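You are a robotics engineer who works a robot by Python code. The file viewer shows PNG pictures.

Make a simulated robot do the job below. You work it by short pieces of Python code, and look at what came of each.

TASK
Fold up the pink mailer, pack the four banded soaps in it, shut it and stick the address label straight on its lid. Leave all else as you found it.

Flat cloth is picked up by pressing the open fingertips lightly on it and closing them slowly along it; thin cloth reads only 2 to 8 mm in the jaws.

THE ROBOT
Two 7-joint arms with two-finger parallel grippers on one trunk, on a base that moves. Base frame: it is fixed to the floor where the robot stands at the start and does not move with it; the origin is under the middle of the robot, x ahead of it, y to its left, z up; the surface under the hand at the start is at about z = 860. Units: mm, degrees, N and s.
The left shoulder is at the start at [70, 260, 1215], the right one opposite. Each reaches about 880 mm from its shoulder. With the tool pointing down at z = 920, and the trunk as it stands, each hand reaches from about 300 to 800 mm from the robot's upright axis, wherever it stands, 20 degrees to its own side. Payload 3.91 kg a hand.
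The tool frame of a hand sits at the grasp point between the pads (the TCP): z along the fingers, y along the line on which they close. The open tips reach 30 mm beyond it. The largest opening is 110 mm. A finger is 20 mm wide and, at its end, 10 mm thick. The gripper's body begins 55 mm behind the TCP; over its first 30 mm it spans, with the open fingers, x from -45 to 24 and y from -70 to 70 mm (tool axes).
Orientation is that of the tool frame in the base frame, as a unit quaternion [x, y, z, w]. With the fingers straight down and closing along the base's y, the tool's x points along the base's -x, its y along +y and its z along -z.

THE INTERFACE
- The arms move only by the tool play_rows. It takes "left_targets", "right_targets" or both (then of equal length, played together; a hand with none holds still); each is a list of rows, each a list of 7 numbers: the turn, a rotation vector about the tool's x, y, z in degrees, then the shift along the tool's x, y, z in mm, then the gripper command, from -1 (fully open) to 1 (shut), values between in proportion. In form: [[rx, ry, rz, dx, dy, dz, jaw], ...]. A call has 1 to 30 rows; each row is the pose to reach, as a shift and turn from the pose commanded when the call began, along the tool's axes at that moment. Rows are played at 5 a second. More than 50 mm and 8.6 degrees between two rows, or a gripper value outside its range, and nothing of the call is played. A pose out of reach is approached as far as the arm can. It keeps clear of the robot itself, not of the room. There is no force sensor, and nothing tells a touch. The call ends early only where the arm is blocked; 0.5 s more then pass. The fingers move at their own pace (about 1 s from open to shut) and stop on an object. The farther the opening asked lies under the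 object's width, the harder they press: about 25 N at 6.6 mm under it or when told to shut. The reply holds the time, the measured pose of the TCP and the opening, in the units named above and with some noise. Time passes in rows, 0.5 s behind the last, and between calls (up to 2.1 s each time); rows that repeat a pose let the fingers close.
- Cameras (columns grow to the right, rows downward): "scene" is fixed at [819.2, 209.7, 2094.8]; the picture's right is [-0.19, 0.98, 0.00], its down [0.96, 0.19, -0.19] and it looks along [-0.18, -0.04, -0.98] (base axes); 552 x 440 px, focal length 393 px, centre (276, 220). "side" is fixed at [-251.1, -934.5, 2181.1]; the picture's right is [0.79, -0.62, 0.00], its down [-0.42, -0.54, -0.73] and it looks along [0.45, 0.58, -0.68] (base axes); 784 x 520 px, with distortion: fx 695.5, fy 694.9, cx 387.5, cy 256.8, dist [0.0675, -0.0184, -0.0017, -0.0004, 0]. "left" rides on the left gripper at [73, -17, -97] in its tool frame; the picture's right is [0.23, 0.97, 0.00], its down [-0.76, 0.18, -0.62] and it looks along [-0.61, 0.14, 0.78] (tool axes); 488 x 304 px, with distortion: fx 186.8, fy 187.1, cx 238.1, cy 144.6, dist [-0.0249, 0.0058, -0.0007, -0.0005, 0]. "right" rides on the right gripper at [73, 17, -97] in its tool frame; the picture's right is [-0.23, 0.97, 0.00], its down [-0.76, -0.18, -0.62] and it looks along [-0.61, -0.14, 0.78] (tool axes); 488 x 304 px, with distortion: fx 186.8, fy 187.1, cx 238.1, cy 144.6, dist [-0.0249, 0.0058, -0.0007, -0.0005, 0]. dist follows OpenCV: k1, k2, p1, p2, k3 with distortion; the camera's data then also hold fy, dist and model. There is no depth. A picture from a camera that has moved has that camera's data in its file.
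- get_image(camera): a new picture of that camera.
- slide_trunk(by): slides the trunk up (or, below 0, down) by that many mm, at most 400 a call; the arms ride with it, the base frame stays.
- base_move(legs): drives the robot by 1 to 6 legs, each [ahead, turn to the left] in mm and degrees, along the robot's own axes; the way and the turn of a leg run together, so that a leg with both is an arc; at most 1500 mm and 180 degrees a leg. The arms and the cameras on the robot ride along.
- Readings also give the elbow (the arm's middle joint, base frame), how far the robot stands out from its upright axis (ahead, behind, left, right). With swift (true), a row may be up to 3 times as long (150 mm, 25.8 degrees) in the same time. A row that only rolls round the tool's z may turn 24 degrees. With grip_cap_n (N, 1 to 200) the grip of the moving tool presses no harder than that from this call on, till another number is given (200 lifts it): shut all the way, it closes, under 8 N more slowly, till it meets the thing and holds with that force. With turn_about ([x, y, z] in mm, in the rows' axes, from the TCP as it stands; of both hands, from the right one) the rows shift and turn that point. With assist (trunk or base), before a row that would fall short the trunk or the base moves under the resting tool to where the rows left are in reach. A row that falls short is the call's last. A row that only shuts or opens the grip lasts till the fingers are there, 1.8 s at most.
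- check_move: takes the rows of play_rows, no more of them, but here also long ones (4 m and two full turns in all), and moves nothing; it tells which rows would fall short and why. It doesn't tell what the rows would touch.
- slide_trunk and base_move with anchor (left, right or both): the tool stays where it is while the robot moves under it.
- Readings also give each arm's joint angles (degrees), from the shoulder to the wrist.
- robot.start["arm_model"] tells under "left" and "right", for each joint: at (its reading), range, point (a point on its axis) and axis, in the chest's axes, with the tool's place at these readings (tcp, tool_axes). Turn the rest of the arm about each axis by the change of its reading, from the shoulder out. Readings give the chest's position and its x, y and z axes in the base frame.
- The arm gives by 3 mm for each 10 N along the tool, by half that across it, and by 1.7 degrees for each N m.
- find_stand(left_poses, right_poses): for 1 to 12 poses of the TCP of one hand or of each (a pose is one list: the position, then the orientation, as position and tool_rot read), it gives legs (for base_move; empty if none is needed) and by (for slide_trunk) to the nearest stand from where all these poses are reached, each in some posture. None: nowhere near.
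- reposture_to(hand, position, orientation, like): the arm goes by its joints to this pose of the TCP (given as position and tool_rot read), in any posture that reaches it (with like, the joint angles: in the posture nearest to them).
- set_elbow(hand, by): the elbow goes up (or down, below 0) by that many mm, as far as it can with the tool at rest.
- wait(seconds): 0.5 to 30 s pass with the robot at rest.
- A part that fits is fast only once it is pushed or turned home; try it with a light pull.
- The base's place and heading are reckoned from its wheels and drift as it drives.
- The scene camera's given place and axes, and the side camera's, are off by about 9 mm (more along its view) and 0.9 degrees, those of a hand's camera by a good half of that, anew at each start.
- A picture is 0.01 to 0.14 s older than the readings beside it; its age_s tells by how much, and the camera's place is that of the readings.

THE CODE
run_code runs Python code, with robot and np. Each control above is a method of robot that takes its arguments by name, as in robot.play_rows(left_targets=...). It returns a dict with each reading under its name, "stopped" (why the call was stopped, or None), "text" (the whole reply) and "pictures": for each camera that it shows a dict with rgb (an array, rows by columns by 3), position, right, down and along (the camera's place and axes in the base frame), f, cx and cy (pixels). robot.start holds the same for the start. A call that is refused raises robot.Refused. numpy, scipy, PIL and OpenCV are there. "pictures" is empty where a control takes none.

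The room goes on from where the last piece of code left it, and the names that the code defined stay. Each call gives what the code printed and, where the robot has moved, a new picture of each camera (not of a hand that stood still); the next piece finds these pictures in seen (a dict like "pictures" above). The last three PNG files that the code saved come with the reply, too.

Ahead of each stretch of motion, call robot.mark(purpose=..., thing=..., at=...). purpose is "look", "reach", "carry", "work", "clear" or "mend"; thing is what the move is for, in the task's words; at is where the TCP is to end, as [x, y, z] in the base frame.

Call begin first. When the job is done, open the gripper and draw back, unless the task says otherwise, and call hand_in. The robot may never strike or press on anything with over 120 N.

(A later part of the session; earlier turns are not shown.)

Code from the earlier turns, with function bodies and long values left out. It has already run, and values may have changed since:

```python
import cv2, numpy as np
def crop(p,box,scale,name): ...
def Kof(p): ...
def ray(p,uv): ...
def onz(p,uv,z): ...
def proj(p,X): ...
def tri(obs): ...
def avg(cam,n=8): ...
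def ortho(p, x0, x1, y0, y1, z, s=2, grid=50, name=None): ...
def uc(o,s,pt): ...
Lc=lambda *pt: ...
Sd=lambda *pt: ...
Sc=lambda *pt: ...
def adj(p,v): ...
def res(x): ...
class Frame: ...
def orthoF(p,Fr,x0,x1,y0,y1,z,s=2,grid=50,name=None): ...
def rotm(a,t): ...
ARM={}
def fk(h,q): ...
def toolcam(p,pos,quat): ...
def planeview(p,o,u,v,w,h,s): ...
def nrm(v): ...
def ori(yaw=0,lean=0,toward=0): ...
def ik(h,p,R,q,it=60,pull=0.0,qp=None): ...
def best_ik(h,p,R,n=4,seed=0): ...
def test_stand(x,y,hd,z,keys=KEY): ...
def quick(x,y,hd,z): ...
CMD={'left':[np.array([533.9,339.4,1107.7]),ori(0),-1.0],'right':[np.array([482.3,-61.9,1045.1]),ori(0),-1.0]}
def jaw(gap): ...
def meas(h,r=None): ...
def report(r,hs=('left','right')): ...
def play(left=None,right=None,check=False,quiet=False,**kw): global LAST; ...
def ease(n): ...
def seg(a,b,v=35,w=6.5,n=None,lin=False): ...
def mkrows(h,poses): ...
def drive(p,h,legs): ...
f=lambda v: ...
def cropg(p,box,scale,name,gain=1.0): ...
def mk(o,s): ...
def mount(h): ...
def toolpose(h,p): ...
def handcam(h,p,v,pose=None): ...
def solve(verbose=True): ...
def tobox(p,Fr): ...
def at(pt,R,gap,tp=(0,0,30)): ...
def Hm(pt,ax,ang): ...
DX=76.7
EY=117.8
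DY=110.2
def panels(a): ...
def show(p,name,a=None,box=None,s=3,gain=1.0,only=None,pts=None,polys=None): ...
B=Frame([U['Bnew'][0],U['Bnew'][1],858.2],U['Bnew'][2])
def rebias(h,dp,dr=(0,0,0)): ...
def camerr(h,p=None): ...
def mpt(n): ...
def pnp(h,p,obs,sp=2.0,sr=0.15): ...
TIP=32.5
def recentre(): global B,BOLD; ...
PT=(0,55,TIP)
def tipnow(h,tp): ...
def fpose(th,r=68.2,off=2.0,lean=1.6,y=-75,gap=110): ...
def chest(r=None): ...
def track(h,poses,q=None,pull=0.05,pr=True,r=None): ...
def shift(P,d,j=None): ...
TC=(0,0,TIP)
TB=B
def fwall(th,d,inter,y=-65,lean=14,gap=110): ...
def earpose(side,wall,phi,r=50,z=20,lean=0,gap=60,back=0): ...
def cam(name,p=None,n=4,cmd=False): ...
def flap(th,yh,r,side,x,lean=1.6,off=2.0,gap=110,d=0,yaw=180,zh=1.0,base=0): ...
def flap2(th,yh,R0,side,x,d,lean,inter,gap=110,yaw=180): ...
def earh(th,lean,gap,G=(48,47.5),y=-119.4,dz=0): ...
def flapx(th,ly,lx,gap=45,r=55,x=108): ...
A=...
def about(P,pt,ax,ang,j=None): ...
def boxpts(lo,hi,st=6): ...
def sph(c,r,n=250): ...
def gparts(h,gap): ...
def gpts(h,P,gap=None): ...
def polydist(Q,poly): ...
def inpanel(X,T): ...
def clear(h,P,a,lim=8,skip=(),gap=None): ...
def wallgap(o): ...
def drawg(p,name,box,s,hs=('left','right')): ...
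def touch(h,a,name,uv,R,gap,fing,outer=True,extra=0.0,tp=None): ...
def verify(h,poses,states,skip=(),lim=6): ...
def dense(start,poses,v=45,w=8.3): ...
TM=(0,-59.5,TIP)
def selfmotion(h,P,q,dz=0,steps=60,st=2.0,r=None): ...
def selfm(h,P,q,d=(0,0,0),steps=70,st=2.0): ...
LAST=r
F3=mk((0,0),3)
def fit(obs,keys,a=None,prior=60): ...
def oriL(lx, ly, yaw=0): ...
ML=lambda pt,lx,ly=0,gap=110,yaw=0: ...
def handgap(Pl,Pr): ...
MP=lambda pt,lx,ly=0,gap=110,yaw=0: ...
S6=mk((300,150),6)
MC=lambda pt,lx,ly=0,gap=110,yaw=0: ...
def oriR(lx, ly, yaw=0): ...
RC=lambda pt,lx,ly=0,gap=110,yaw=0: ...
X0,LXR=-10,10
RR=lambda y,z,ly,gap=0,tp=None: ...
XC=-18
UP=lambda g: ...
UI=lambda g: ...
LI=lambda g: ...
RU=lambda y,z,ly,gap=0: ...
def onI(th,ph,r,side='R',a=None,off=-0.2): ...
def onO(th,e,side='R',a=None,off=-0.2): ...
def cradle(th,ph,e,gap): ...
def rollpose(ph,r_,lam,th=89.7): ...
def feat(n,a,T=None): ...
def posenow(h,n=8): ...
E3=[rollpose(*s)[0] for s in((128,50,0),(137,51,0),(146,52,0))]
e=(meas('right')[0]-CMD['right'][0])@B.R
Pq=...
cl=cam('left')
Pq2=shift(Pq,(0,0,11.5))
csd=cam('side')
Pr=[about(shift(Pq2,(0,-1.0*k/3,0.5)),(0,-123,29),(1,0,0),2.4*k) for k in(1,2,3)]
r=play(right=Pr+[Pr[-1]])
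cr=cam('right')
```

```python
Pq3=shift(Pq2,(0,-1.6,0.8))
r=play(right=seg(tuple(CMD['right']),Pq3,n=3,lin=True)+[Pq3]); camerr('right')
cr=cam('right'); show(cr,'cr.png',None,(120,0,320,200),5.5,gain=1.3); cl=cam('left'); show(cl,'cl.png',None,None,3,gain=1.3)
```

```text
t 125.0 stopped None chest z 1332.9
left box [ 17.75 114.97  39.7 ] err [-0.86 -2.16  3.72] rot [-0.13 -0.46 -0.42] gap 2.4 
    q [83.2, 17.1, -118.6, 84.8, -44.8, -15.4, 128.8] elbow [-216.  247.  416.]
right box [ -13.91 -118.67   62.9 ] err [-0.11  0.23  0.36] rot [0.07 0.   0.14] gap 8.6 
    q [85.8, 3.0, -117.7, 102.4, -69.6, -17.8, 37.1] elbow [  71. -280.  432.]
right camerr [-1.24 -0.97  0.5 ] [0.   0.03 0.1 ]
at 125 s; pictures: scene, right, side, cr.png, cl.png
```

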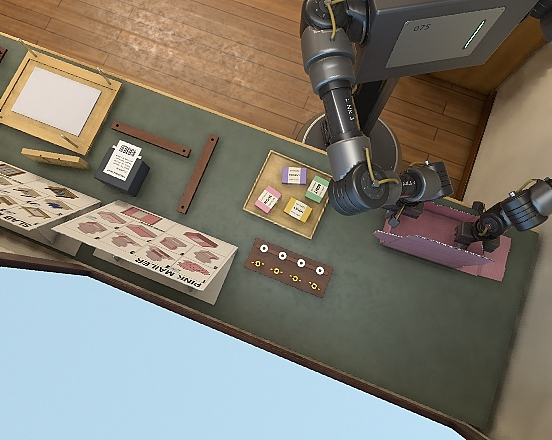

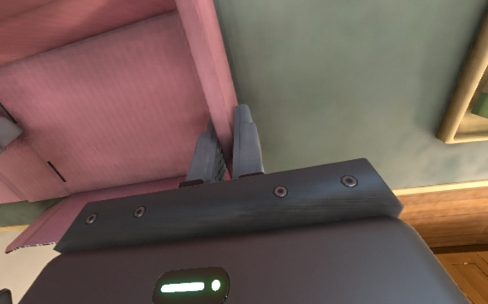

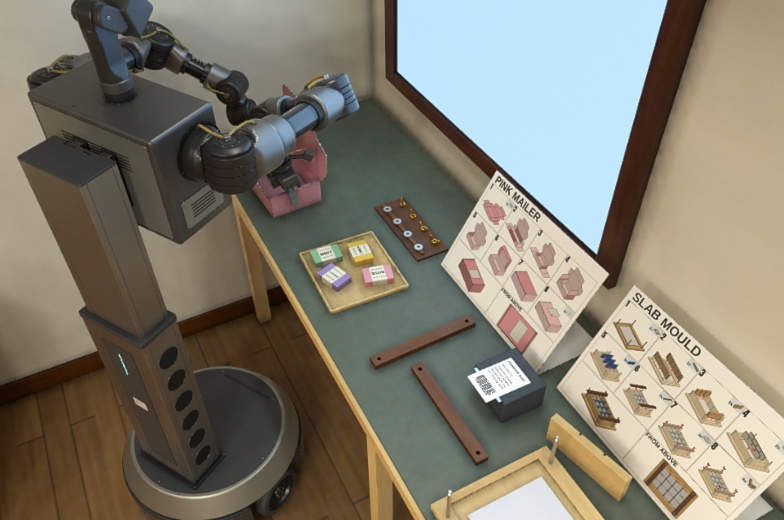

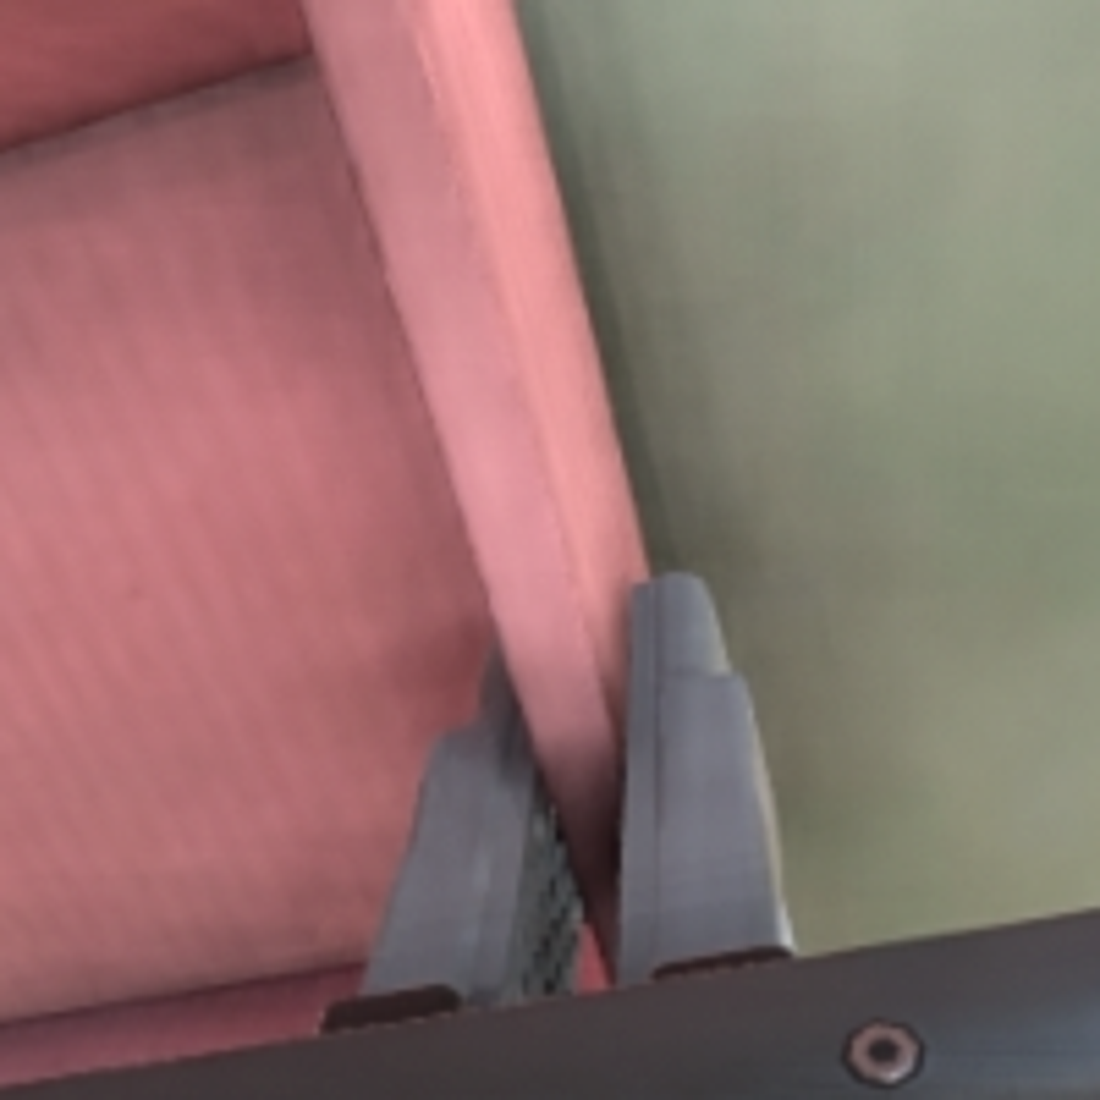

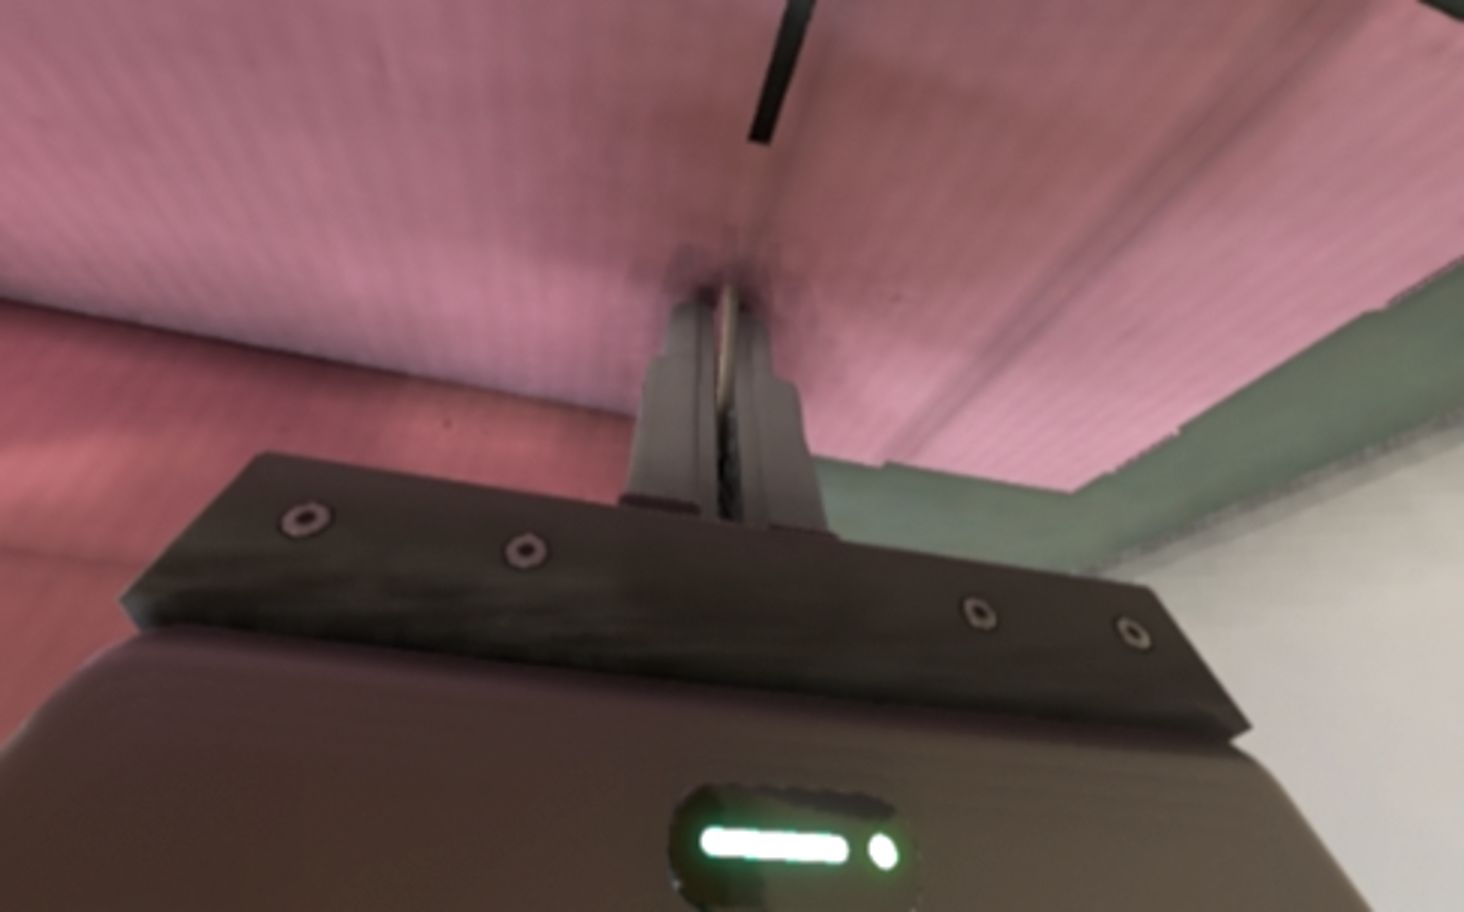

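```python
r=play(right=[shift(Pq3,(0,0,-7)),shift(Pq3,(0,0,-14)),shift(Pq3,(0,0,-15))]); camerr('right')
z=(meas('right')[0]-Pq3[0])@B.R; print('sank',z)
Pq4=shift(Pq3,(0,0,min(0,z[2])))
Po=shift(Pq4,(0,0,0),jaw(34))
r=play(right=[shift(Pq4,(0,0,-5)),Pq4,Po,Po]); camerr('right')
cr=cam('right'); show(cr,'cr.png',None,(120,0,320,200),5.5,gain=1.3); csd=cam('side'); show(csd,'csd.png',None,(250,160,340,225),14)
```

```text
t 125.9 stopped None chest z 1333.3
left box [ 17.69 114.66  39.6 ] err [-0.92 -2.47  3.62] rot [-0.06 -0.46 -0.06] gap 2.2 
    q [83.0, 17.0, -118.6, 84.4, -44.8, -15.3, 128.8] elbow [-214.  244.  420.]
right box [ -14.03 -119.29   58.8 ] err [-0.23 -0.39 11.26] rot [-0.21 -0.48 -0.23] gap 9.7 
    q [85.1, 2.6, -118.0, 101.4, -69.7, -18.3, 36.8] elbow [  70. -279.  429.]
right camerr [ 0.29 -0.42 10.38] [-0.19 -0.57 -0.19]
sank [-0.23 -0.39 -3.74]
t 127.1 stopped None chest z 1332.4
left box [ 17.74 115.07  39.6 ] err [-0.87 -2.06  3.62] rot [-0.14 -0.46 -0.3 ] gap 2.6 
    q [83.2, 17.1, -118.6, 84.9, -44.8, -15.4, 128.8] elbow [-215.  246.  417.]
right box [ -13.56 -119.02   59.  ] err [ 0.23 -0.12  0.2 ] rot [ 0.19 -0.22  0.27] gap 33.9 
    q [85.2, 3.0, -117.8, 102.0, -69.3, -18.6, 36.4] elbow [  71. -279.  431.]
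right camerr [0.74 0.86 0.53] [ 0.27 -0.18  0.2 ]
at 127 s; pictures: scene, right, side, cr.png, csd.png
```

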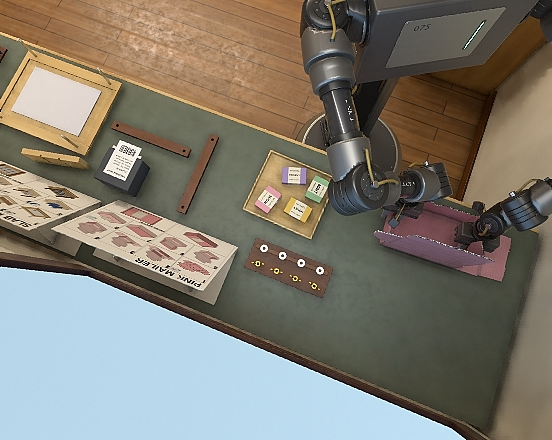

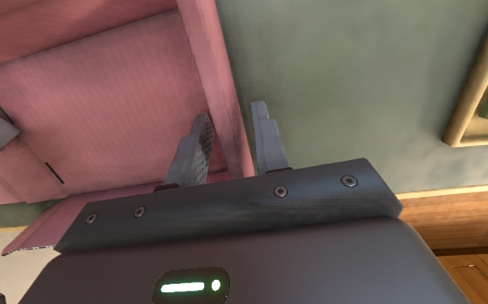

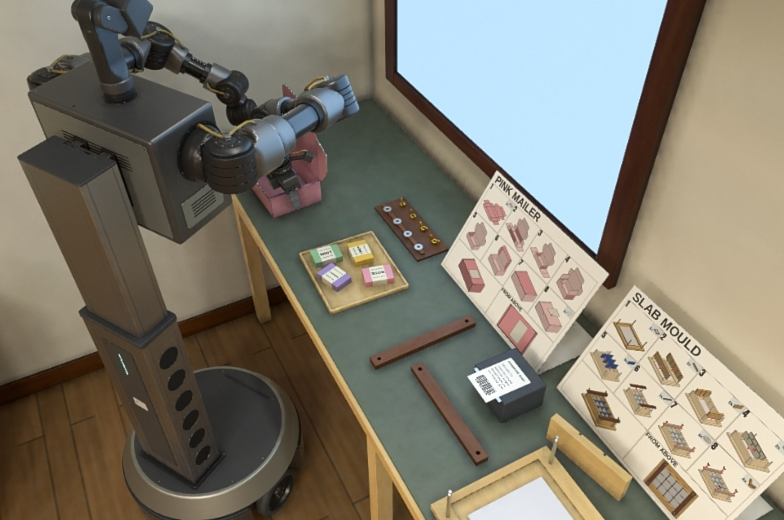

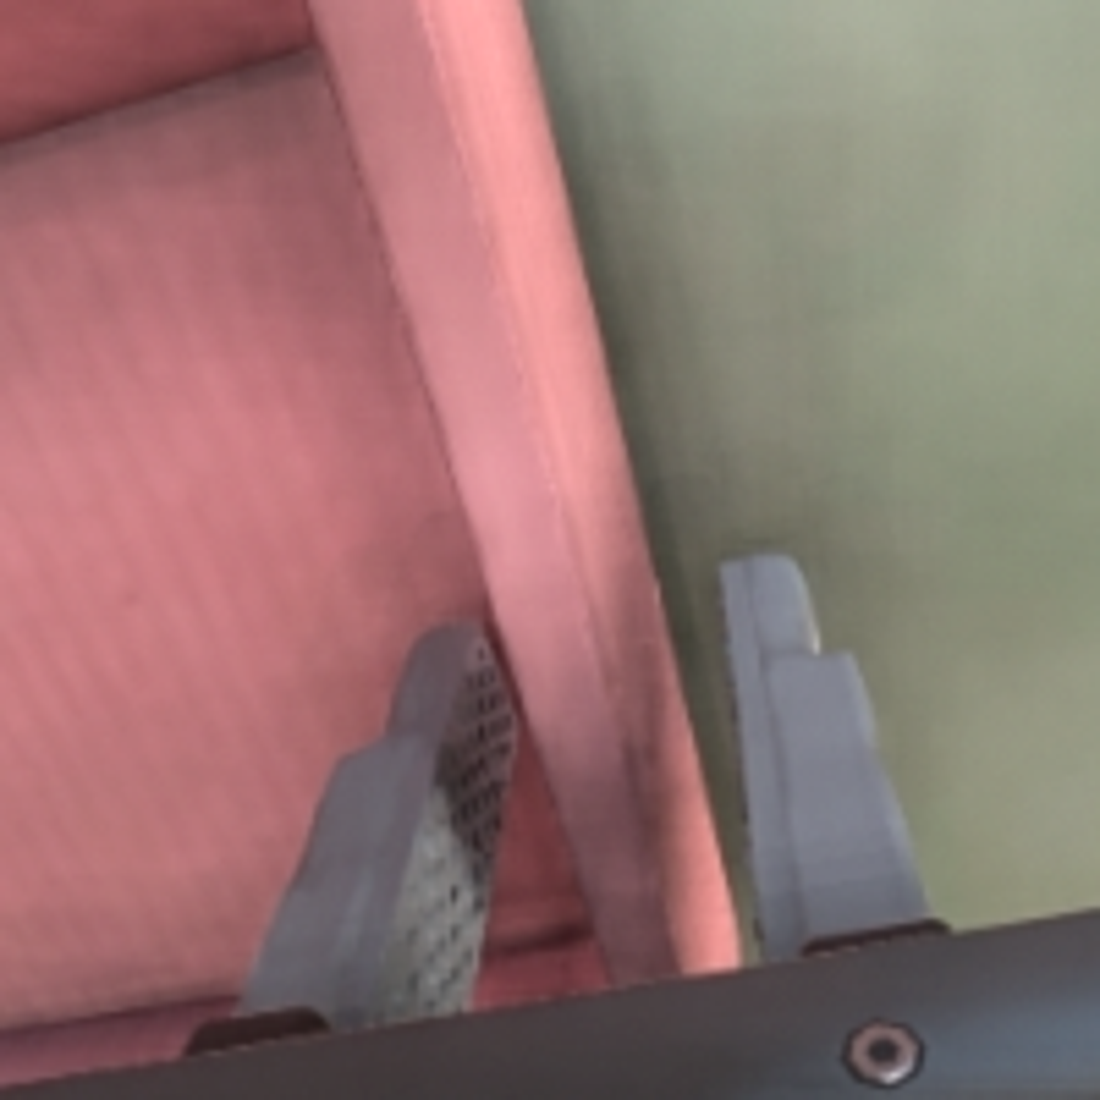

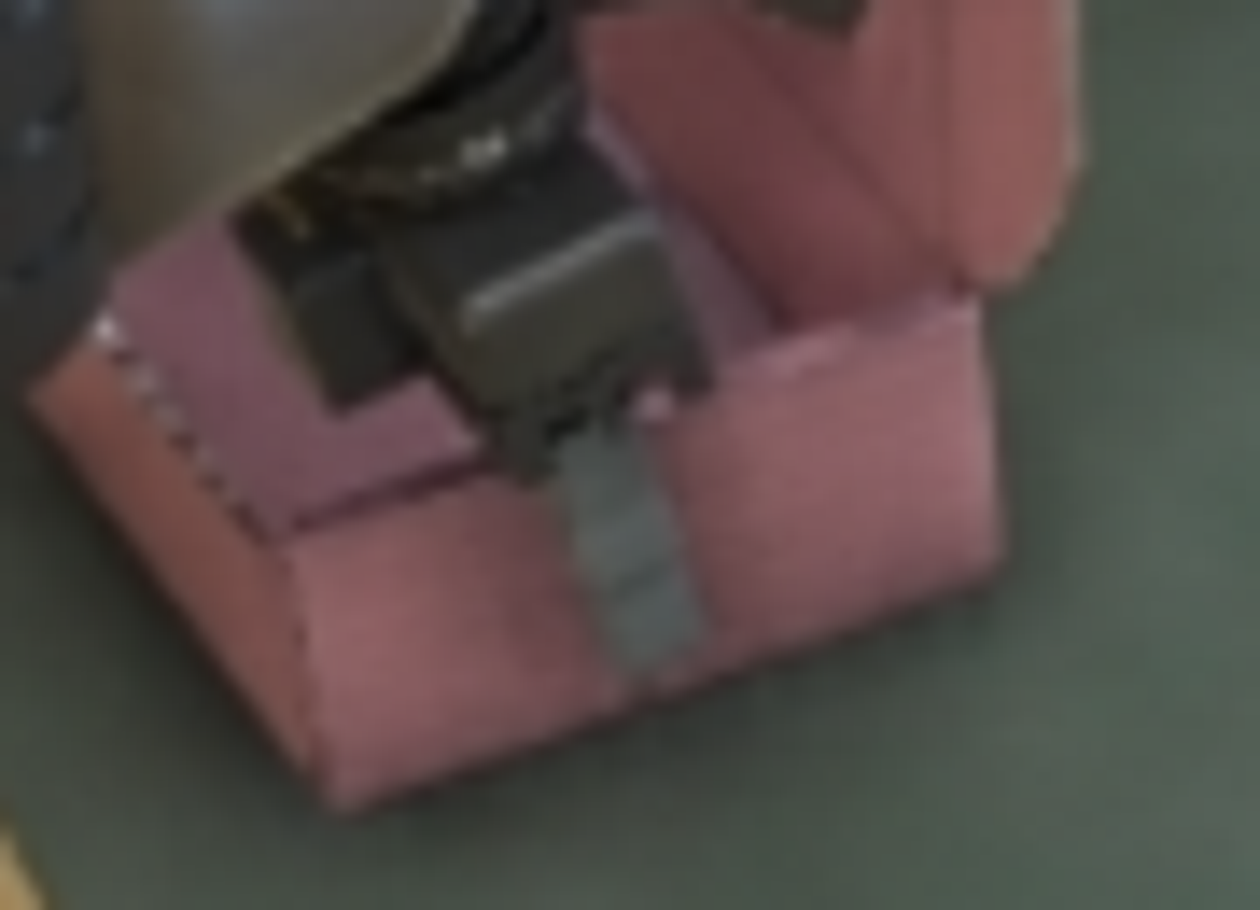

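```python
print(TB.l(B.w([0,0,0])), B.ang-TB.ang)
def oriS(lx,ly,yaw=0): return rotm([1,0,0],np.radians(-ly))@rotm([0,-1,0],np.radians(lx))@ori(yaw)   # ly toward +y
keyp=[(0,200,70,5,0),(0,285,35,30,0),(0,262,12,35,0),(0,228,60,47,0),(0,177,88,51,0),(0,171,44,57,66),(0,137,68,49,54),(0,98,70,20,54),(0,117,28,0,10)]
for dy in(-90,-130,-150):
  for dx in (0,30):
    for yaw,lx in((0,0),(0,10),(180,10)):
        ps=[at((-10+dx,y+dy,z),oriS(lx,l,yaw),g,TC) for _,y,z,l,g in keyp]
        q0=np.array(LAST['left_joint angles']); 
        if yaw: q0[6]-=180
        pre=track('left',[ps[0]]*4,q=q0,pr=False)
        o=track('left',dense(ps[0],ps[1:]),q=pre[-1][0],pr=False); lo,hi=ARM['left']['lim'].T
        mg=np.array([np.minimum(x[0]-lo,hi-x[0]) for x in o]).min(0)
        print(dy,dx,yaw,lx,'err %.1f'%max(x[1] for x in o),np.round(mg),wallgap(o))
```

```text
[-65.02  17.02   0.  ] 2.9685149683731797
-90 0 0 0 err 0.0 [83. 28. 29. 37. 11. 51. 36.] [38, 15, 0]
-90 0 0 10 err 0.0 [85. 34. 39. 51. 15. 70. 33.] [1, -1, 3]
-90 0 180 10 err 0.0 [84. 34. 37. 51. 18. 69. 96.] [1, 0, 3]
-90 30 0 0 err 0.0 [83. 24. 15. 21. 11. 38. 43.] [66, 32, -2]
-90 30 0 10 err 0.0 [85. 31. 39. 45. 15. 64. 38.] [21, 5, 2]
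-90 30 180 10 err 0.0 [84. 31. 37. 46. 18. 64. 93.] [21, 5, 2]
-130 0 0 0 err 0.0 [84. 24. 36. 48. 12. 62. 31.] [39, 43, 40]
-130 0 0 10 err 0.0 [86. 29. 40. 50. 14. 77. 28.] [4, 30, 43]
-130 0 180 10 err 0.0 [ 85.  29.  38.  49.  17.  76. 101.] [4, 32, 43]
-130 30 0 0 err 0.0 [84. 20. 28. 32. 11. 50. 38.] [69, 53, 38]
-130 30 0 10 err 0.0 [86. 27. 40. 54. 15. 72. 34.] [25, 35, 42]
-130 30 180 10 err 0.0 [85. 26. 38. 55. 18. 71. 99.] [24, 36, 42]
-150 0 0 0 err 0.0 [84. 21. 37. 52. 11. 66. 29.] [40, 57, 60]
-150 0 0 10 err 0.0 [86. 27. 41. 50. 13. 80. 26.] [6, 46, 63]
-150 0 180 10 err 0.0 [ 85.  26.  38.  49.  17.  79. 103.] [6, 48, 63]
-150 30 0 0 err 0.0 [84. 18. 33. 37. 11. 56. 36.] [69, 66, 58]
-150 30 0 10 err 0.0 [86. 24. 41. 58. 14. 76. 31.] [26, 50, 62]
-150 30 180 10 err 0.0 [ 85.  23.  38.  57.  17.  75. 101.] [26, 52, 62]
at 127 s; pictures: none, as the robot has not moved
```

```python
A.update(x=0,y=-2,yaw=0); recentre()
Rg=at((XC+2,-117.2,12),oriR(LXR,0,180),24,(-10,0,TIP)); Rg2=shift(Rg,(0,0,0),1.0)
print(clear('right',Rg,A,14,skip=('oR','sR','iR','eBR','eFR')))
L0=tuple(CMD['left']); L1_=shift(L0,(-0.8,-2,3))
robot.mark(purpose='reach',thing='right side wall of the pink mailer',at=[float(v) for v in Rg[0]])
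r=play(left=[L1_],right=seg(tuple(CMD['right']),Rg,n=2)+[Rg2,Rg2])
if 7<r['right_finger_gap']<11:
    d=np.array((15,-130,0.)); robot.mark(purpose='carry',thing='pink mailer',at=[float(v) for v in shift(Rg2,d)[0]])
    r=play(left=[shift(L1_,d*s) for s in ease(7)],right=[shift(Rg2,d*s) for s in ease(7)],quiet=True)
    A.update(x=15,y=-130); recentre()
    RH=shift(tuple(CMD['right']),(0,0,-9)); Lq=tuple(CMD['left']); Lk=about(Lq,(DX,0,1),(0,-1,0),-3)
    MC=lambda pt,lx,ly=0,gap=110,yaw=0: at(pt,oriL(lx,ly,yaw),gap,TC)
    Lo=[Lk,shift(Lk,(0,0,0),jaw(40)),MC((24,124,13),17,0,56),MC((10,144,17),19,0,60),MC((-4,163,20),20,0,60),MC((-6,168,20),20,0,60)]
    A.update(back=84,eBL=68,dL=49)
    for P in Lo[2:]: print(clear('left',P,A,12))
    print(wallgap(track('left',Lo)))
    robot.mark(purpose='clear',thing='back left ear of the pink mailer',at=[float(v) for v in Lo[-1][0]])
    r=play(left=Lo,right=seg(tuple(CMD['right']),RH,n=2)); camerr('left'); camerr('right')
cl=cam('left'); show(cl,'cl.png',A,None,3); cr=cam('right'); show(cr,'cr.png',A,None,3); csc=cam('scene'); show(csc,'csc.png',A,(300,150,552,320),6)
```

```text
['f+/base:14', 'f-/base:10']
t 128.8 stopped None chest z 1333.4
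left box [ 17.68 116.76  39.9 ] err [-0.13 -0.37  0.92] rot [-0.09 -0.12 -0.06] gap 2.5 
    q [83.2, 17.0, -118.5, 85.0, -45.4, -15.4, 129.4] elbow [-218.  248.  415.]
right box [ -10.65 -117.65   45.4 ] err [ 1.14 -0.45 -0.34] rot [-0.14 -0.36  0.12] gap 9.1 
    q [83.8, 3.0, -118.5, 100.3, -68.4, -19.5, 35.0] elbow [  69. -281.  420.]
['motor/dL:12', 'f+/eBL:5', 'f+/oL:9', 'f-/base:9']
[]
[]
['f-/eBL:10']
left maxerr 0.0 min margin [90. 24. 34. 50. 26. 86. 31.] end q [  77.   15. -106.   94.  -57.  -29.  136.] elbow [-225.  359.  383.] max elbow y 359
[73, 242, 272]
t 133.0 stopped None chest z 1332.7
left box [-18.61 167.19  47.9 ] err [-1.5  -0.81 -2.64] rot [-0.05  0.37 -0.3 ] gap 60.4 
    q [83.0, 11.7, -117.1, 94.8, -49.9, -24.9, 141.1] elbow [-209.  343.  414.]
right box [ -11.4  -115.79   45.9 ] err [0.4  1.41 9.16] rot [-0.12 -0.47  0.01] gap 9.1 
    q [84.5, 20.2, -123.7, 119.2, -66.7, -29.6, 35.0] elbow [  93. -255.  424.]
left camerr [-1.6  -0.92 -0.86] [ 0.06  0.3  -0.27]
right camerr [0.08 1.06 8.27] [-0.04 -0.41  0.07]
at 133 s; pictures: scene, right, left, side, cl.png, cr.png, csc.png
```

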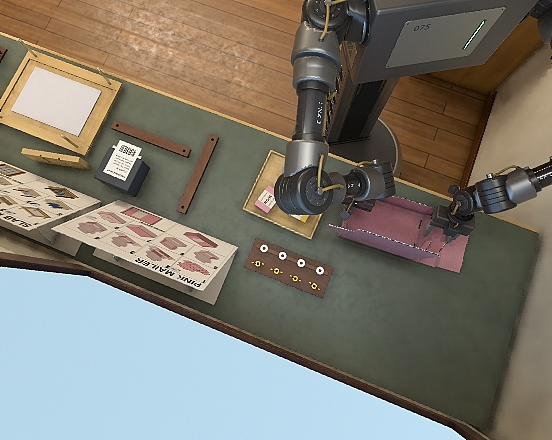

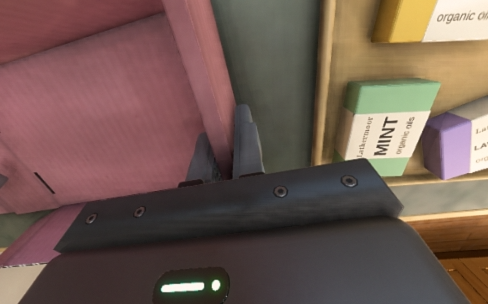

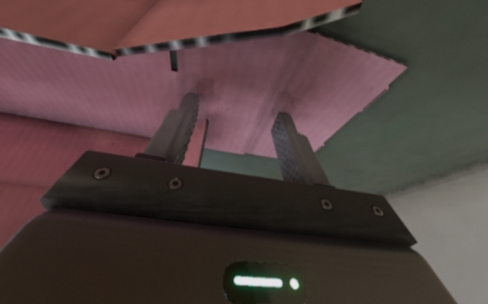

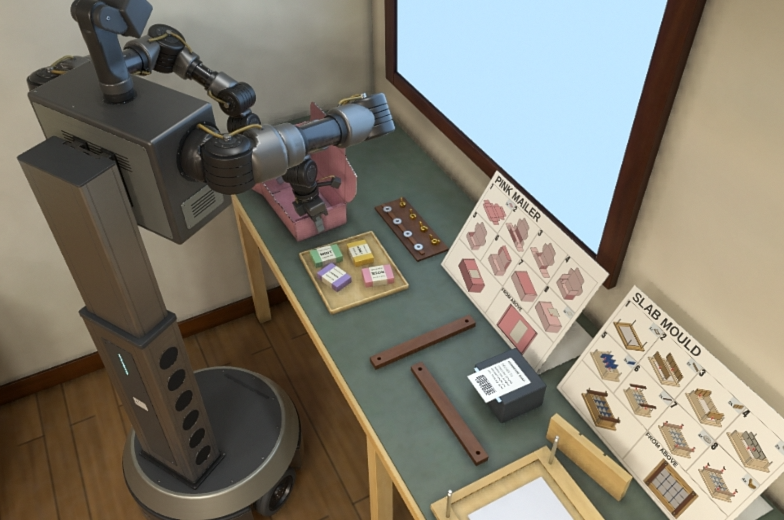

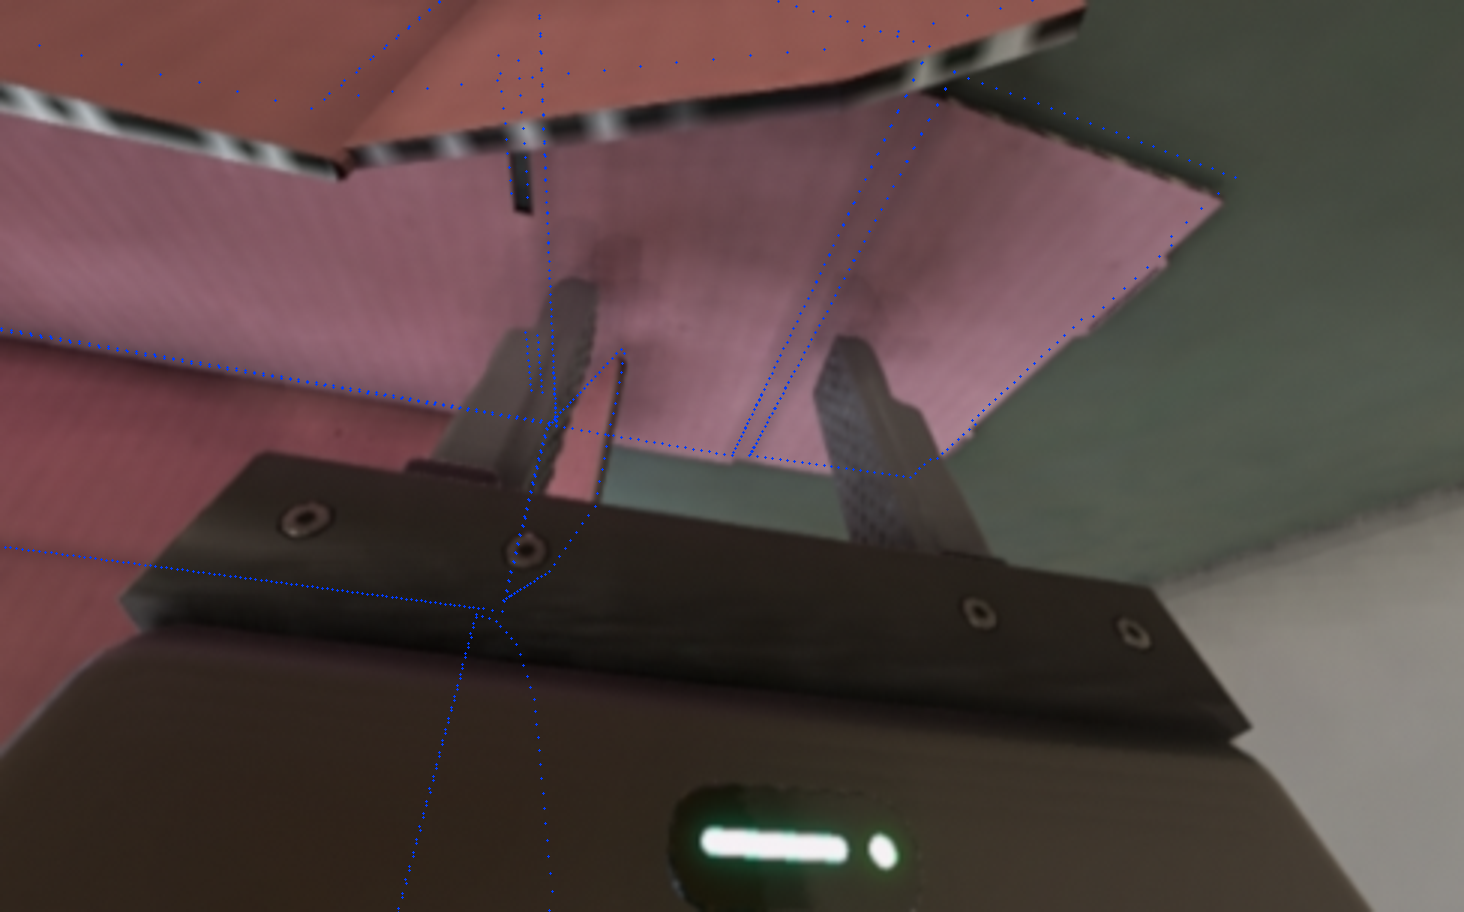

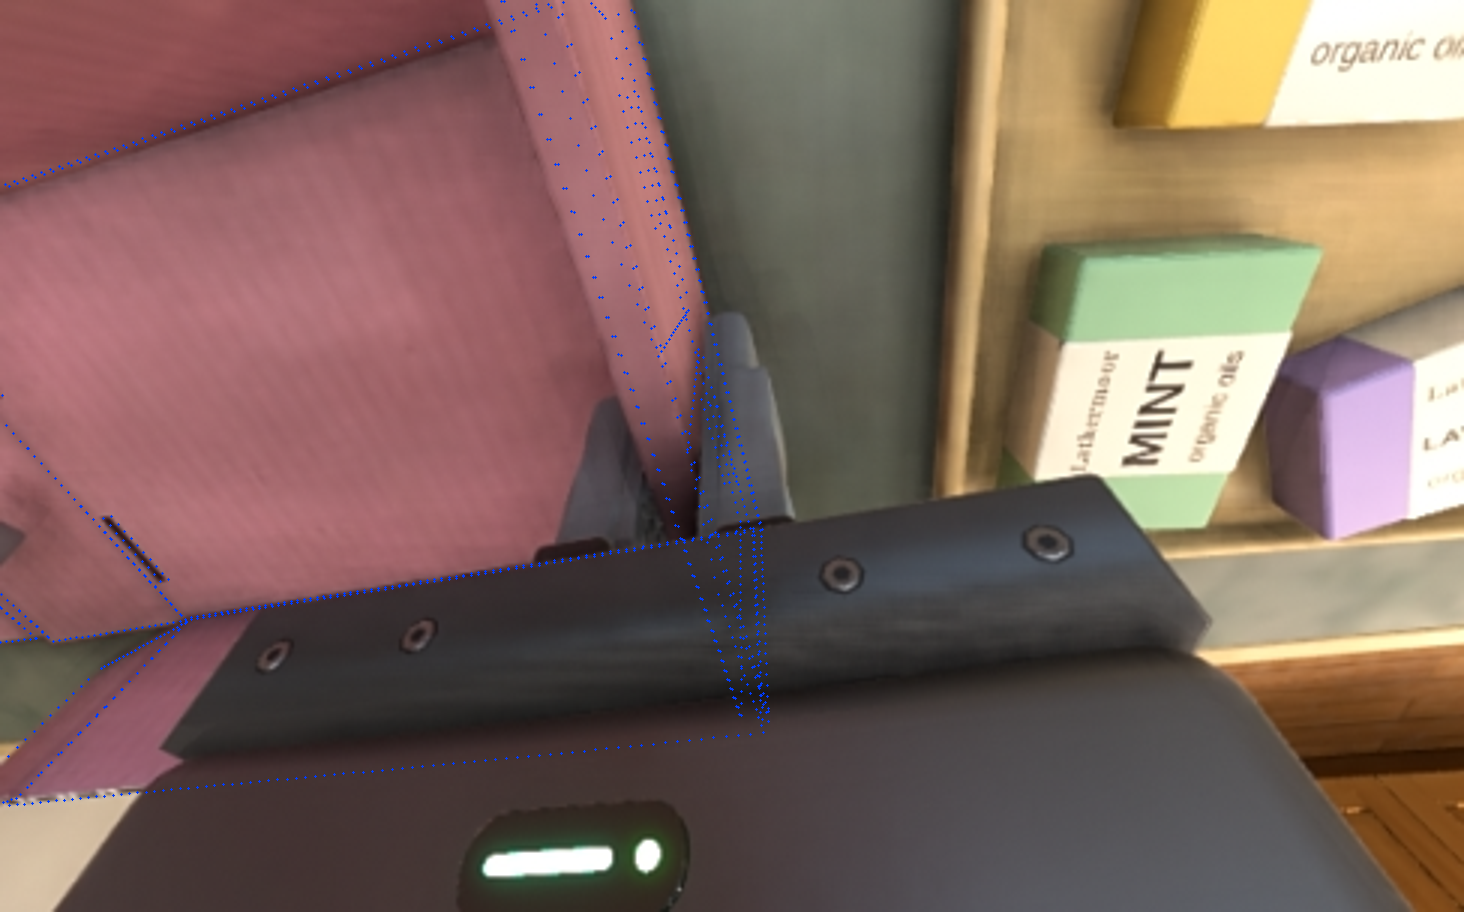

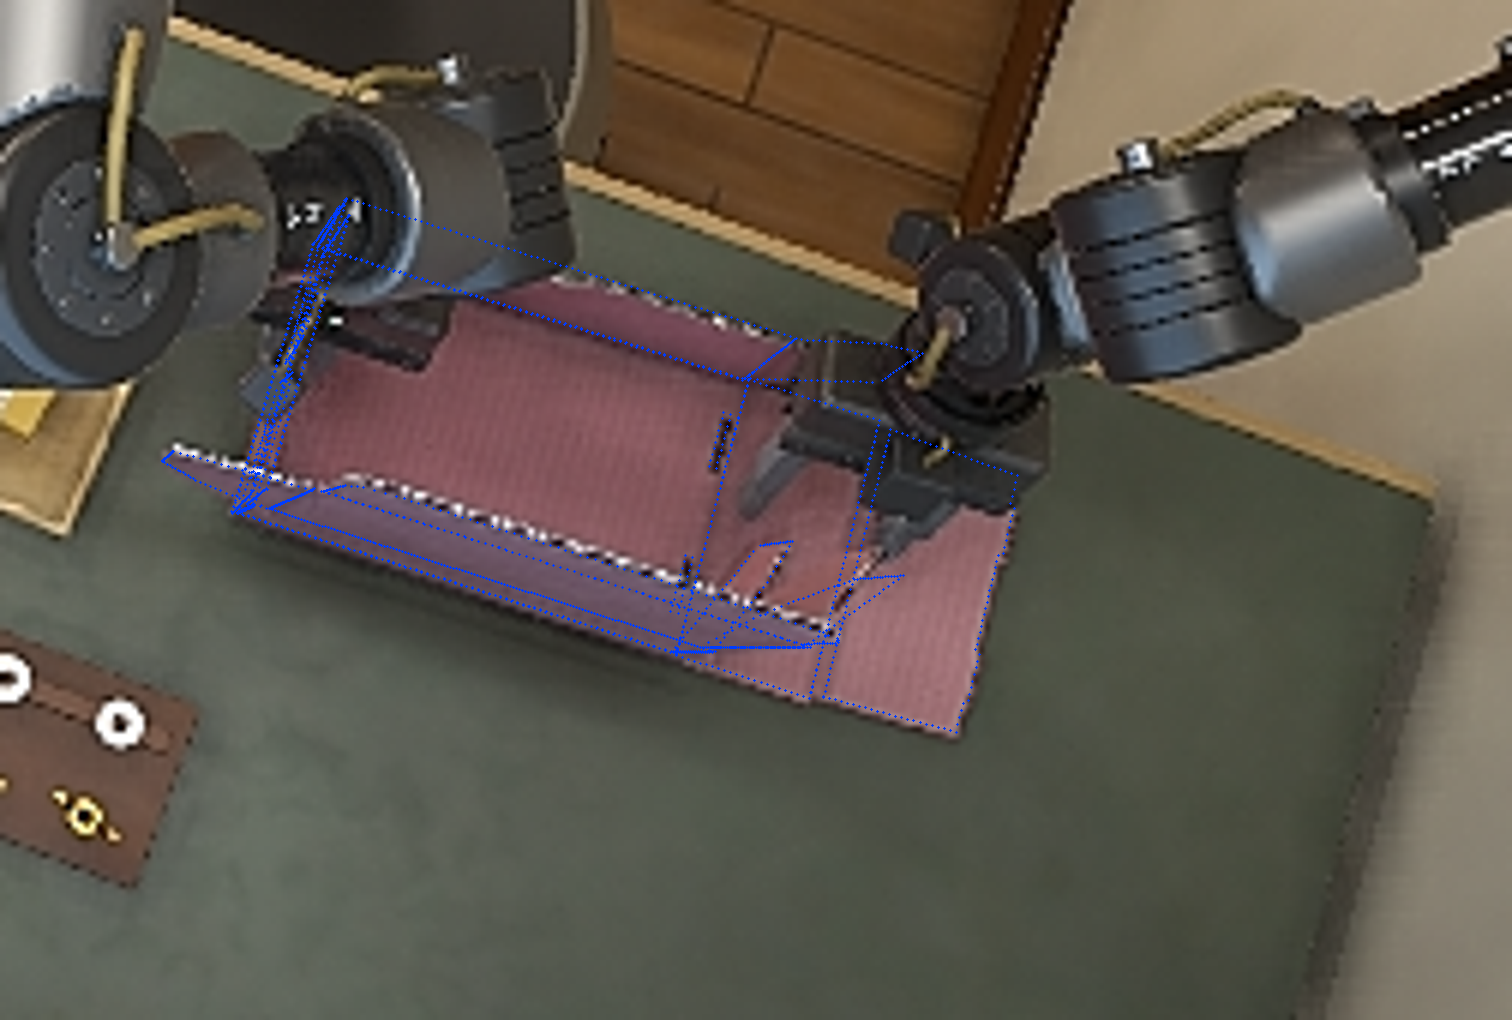

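```python
csc=cam('scene',n=12); show(csc,'csc.png',None,(400,210,480,280),14,gain=1.2)
obs=[(cl,{('iL',-70.8,267.8):F3(1222,203),('oL',77.3,191.8):F3(735,464),('base',-25,114.2):F3(523,212),('eBL',81,189):F3(623,360),('front',-147,EY):F3(340,180),('eFL',-129.4,190):F3(1078,38),('eFL',-142,163):F3(850,105),('oL',-77.3,191.8):F3(925,95)}),
 (csc,{('iL',70.8,267.8):S6(960,737),('iL',-70.8,267.8):S6(1016,482)})]
A2=fit(obs,['x','y','yaw','front','eFL','eBL'],A,prior=[5,5,3,10,20,20]); show(cl,'cl.png',A2,None,3)
for d in(55,65,75): print(d,(proj(csc,[feat(('dL',268.5,171.5),{**A2,'dL':d}),feat(('dL',291,DY),{**A2,'dL':d}),feat(('dL',212,171.5),{**A2,'dL':d})])+.5-[400,210])*14)
```

```text
{'x': 4.7, 'y': 2.0, 'yaw': -0.4, 'front': 84.2, 'eFL': -18.4, 'eBL': 69.6} res [-1.9  0.7 -1.1 -0.4  2.3  1.3  0.  -0.   6.6 -4.   0.9 -0.2 -6.7  0.4  0.1 -4.3 -0.7  1.3  0.5  1. ]
55 [[689.9  506.09]
 [475.23 700.81]
 [577.34 514.51]]
65 [[649.71 464.09]
 [474.88 701.12]
 [539.31 474.65]]
75 [[603.07 429.39]
 [474.6  701.49]
 [495.16 441.71]]
at 133 s; pictures: csc.png, cl.png
```

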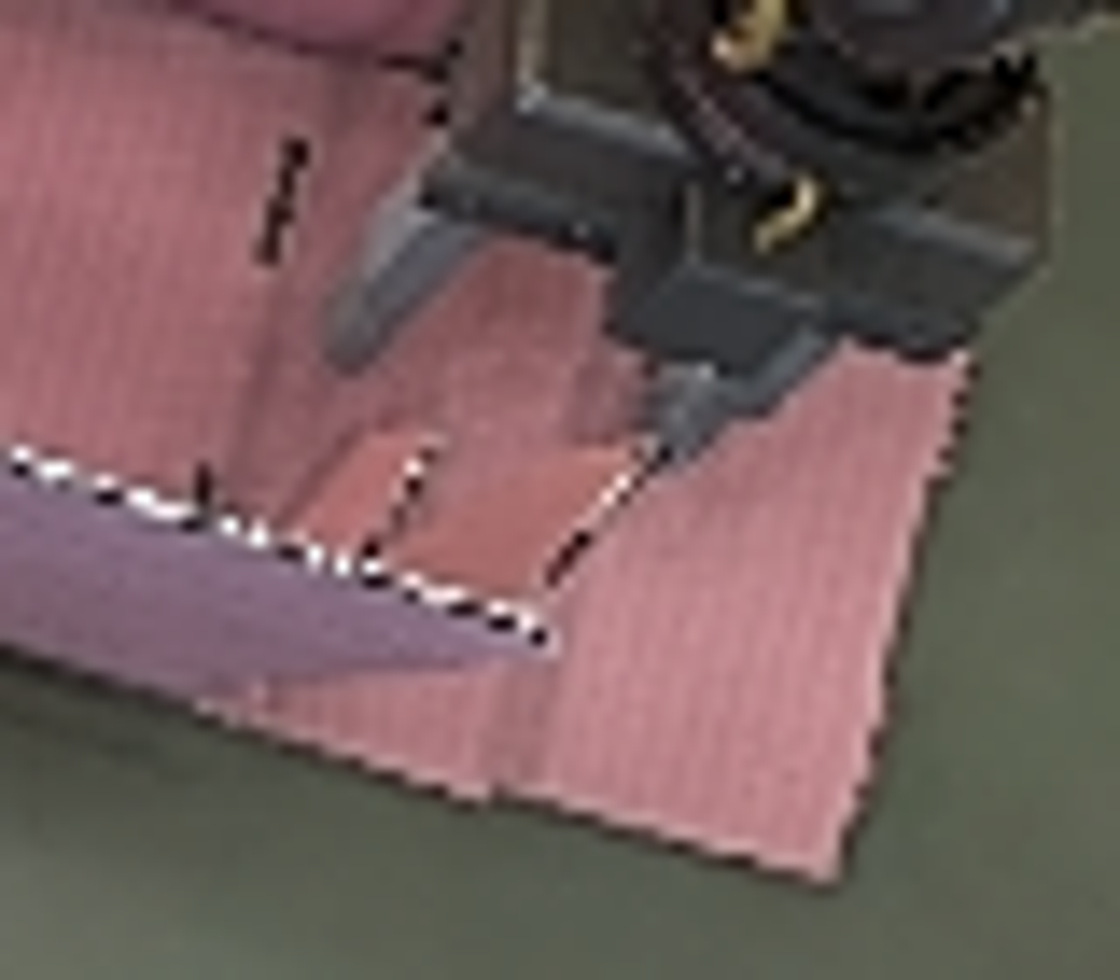

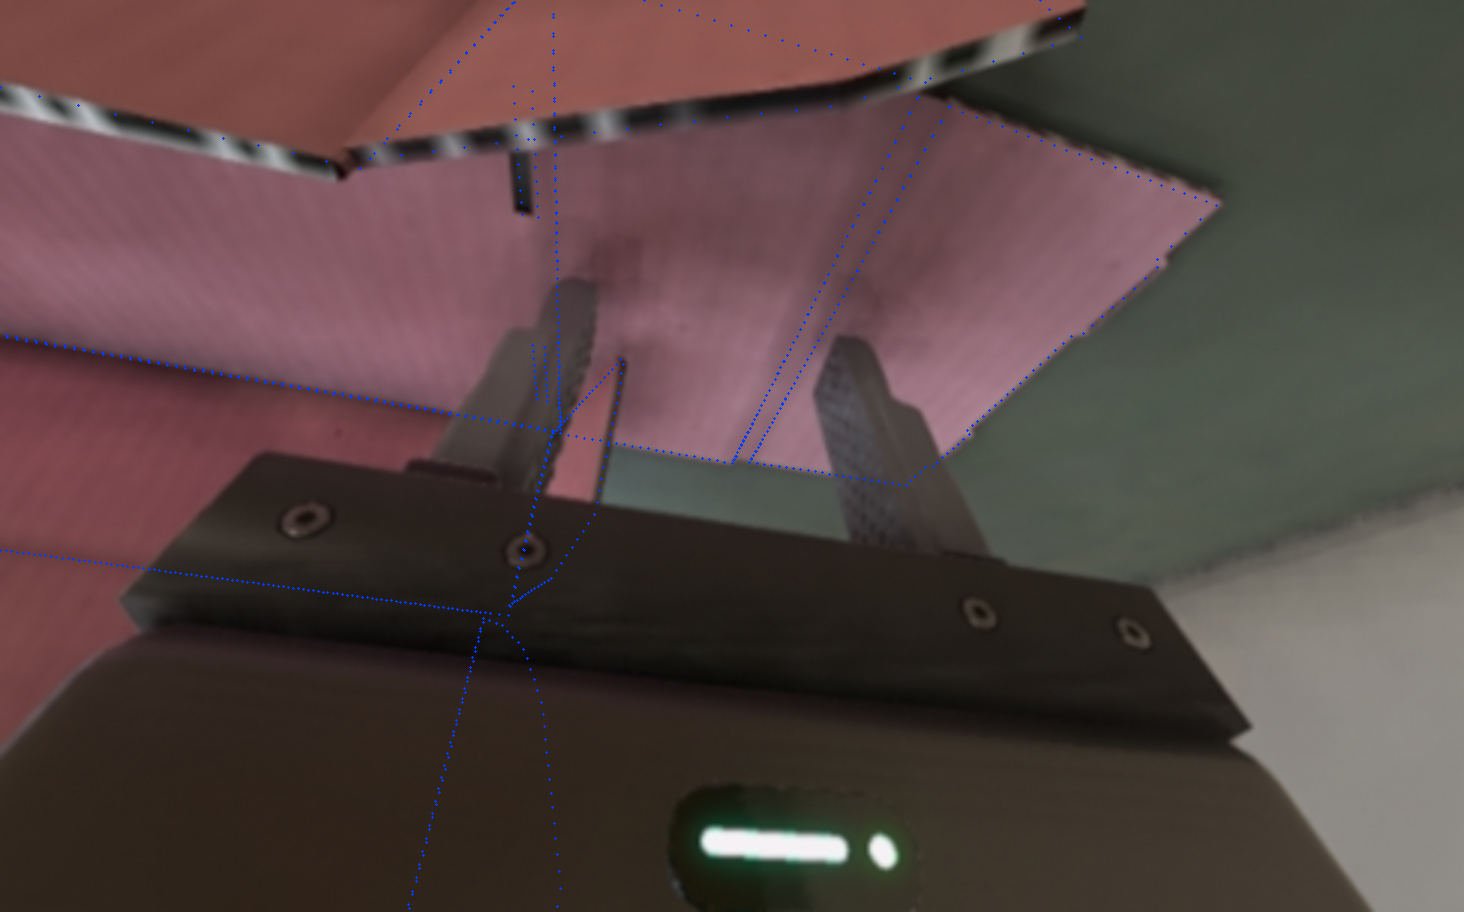

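```python
rebias('left',(-1.5,-0.9,-1.4),(0,0.3,-0.3))
A.update(x=3.5,y=1.5,yaw=-0.4,front=84.5,eFL=-18,eBL=69,dL=64,back=84.7); recentre()
print(B.l(CMD['left'][0]+CMD['left'][1]@TC))
for d in(64,50,35,20,8,0): print(d,np.round(feat(('dL',215,171.5),{**A,'dL':d})))
Fl=[MC((-18,155,17),12,0,70),MC((-19,143,15),5,0,80),MC((-12,141,14),0,0,90),MC((0,151,14),0,0,90),MC((14,161,14),0,0,90),MC((28,167,14),0,0,90),MC((44,169,14),0,0,90)]
for P,d in zip(Fl,(64,64,62,48,33,18,3)): print(d,clear('left',P,{**A,'dL':d},10))
Bk=[MC((30,158,18),6,0,72),MC((24,138,22),10,0,56)]
stp=[(76,12,56),(92,13,55),(108,14,54),(123,15,53),(137,16,52),(148,17,52)]
Fo=[];St=[]
for th,lx,rr in stp:
    a={**A,'eBL':th,'dL':15}; P=touch('left',a,'eBL',(DX+26,EY+rr),oriL(lx,0,0),50,'f+'); Fo.append(P); St.append(a)
    print(th,np.round(B.l(P[0]+P[1]@TC)),clear('left',P,a,12),handgap(P,CMD['right']))
for P in Bk: print(clear('left',P,{**A,'dL':15},10))
print(wallgap(track('left',dense(CMD['left'],Fl+Bk+Fo))))
```

```text
[-12.32 165.46  18.54]
64 [ 34. 137. 144.]
50 [ 42. 149. 143.]
35 [ 54. 160. 142.]
20 [ 68. 168. 141.]
8 [ 80. 171. 140.]
0 [ 89. 172. 139.]
64 []
64 []
62 ['motor/dL:2']
48 ['motor/dL:1']
33 ['motor/dL:0', 'neck/dL:10']
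18 ['motor/dL:0', 'neck/dL:10', 'f-/eBL:10']
3 ['motor/dL:0', 'neck/dL:9', 'f-/eBL:2']
76 [ 28. 112.  32.] ['f+/eBL:0'] (117, 'body', 'body')
92 [24. 93. 32.] ['f+/eBL:0'] (98, 'body', 'body')
108 [25. 80. 32.] ['f+/eBL:0'] (85, 'body', 'body')
123 [29. 69. 32.] ['f+/eBL:0'] (73, 'body', 'body')
137 [35. 58. 31.] ['f+/eBL:0'] (63, 'body', 'body')
148 [41. 51. 30.] ['f+/eBL:0'] (55, 'body', 'body')
['motor/dL:9', 'f-/eBL:9']
[]
left maxerr 0.0 min margin [87. 16. 33. 47. 17. 90. 31.] end q [  75.   -5. -101.   76.  -66.  -25.  139.] elbow [-174.  239.  376.] max elbow y 324
[103, 265, 264]
at 133 s; pictures: none, as the robot has not moved
```

```python
print(TC,TM,PT,TIP,XC,LXR)
def desc(h,P):
    Rl=B.R.T@P[1]; g=(1-P[2])*55
    return f"tipc {np.round(B.l(P[0]+P[1]@np.array(TC,float)),1)} z-axis {np.round(Rl[:,2],2)} y-axis {np.round(Rl[:,1],2)} gap {g:.0f}"
for n,Ps in (('Fl',Fl),('Bk',Bk),('Fo',Fo)):
    for P in Ps: print(n,desc('left',P))
print('cmd',desc('left',CMD['left'])); print('cmdR',desc('right',CMD['right']))
sc=cam('scene'); sd=cam('side'); l=cam('left'); r=cam('right')
c=proj(sc,[[0,0,0]])[0]; print(c)
show(sc,'a.png',A,box=(int(c[0]-90),int(c[1]-90),int(c[0]+110),int(c[1]+70)),s=5)
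c=proj(sd,[[0,0,0]])[0]; print(c)
show(sd,'b.png',A,box=(int(c[0]-130),int(c[1]-130),int(c[0]+130),int(c[1]+70)),s=4)
show(l,'c.png',A,s=2.5)
```

```text
(0, 0, 32.5) (0, -59.5, 32.5) (0, 55, 32.5) 32.5 -18 10
Fl tipc [-18. 155.  17.] z-axis [ 0.21 -0.   -0.98] y-axis [ 0.  1. -0.] gap 70
Fl tipc [-19. 143.  15.] z-axis [ 0.09 -0.   -1.  ] y-axis [ 0.  1. -0.] gap 80
Fl tipc [-12. 141.  14.] z-axis [ 0.  0. -1.] y-axis [0. 1. 0.] gap 90
Fl tipc [  0. 151.  14.] z-axis [ 0.  0. -1.] y-axis [0. 1. 0.] gap 90
Fl tipc [ 14. 161.  14.] z-axis [ 0.  0. -1.] y-axis [0. 1. 0.] gap 90
Fl tipc [ 28. 167.  14.] z-axis [ 0.  0. -1.] y-axis [0. 1. 0.] gap 90
Fl tipc [ 44. 169.  14.] z-axis [ 0.  0. -1.] y-axis [0. 1. 0.] gap 90
Bk tipc [ 30. 158.  18.] z-axis [ 0.1  -0.   -0.99] y-axis [ 0.  1. -0.] gap 72
Bk tipc [ 24. 138.  22.] z-axis [ 0.17 -0.   -0.98] y-axis [ 0.  1. -0.] gap 56
Fo tipc [ 27.6 112.4  31.7] z-axis [ 0.21 -0.   -0.98] y-axis [ 0.  1. -0.] gap 50
Fo tipc [24.1 93.2 32. ] z-axis [ 0.22 -0.   -0.97] y-axis [ 0.  1. -0.] gap 50
Fo tipc [25.1 80.4 31.9] z-axis [ 0.24 -0.   -0.97] y-axis [ 0.  1. -0.] gap 50
Fo tipc [28.9 68.6 31.5] z-axis [ 0.26 -0.   -0.97] y-axis [ 0.  1. -0.] gap 50
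Fo tipc [35.1 58.4 31. ] z-axis [ 0.28 -0.   -0.96] y-axis [ 0.  1. -0.] gap 50
Fo tipc [41.3 50.7 30.4] z-axis [ 0.29 -0.   -0.96] y-axis [ 0.  1. -0.] gap 50
cmd tipc [-12.3 165.5  18.5] z-axis [ 0.34  0.   -0.94] y-axis [-0.  1. -0.] gap 60
cmdR tipc [  -8.8 -118.8    4.7] z-axis [ 0.17  0.   -0.98] y-axis [ 0.01 -1.   -0.  ] gap 0
[381.45 225.06]
[304.22 208.65]
at 133 s; pictures: a.png, b.png, c.png
```

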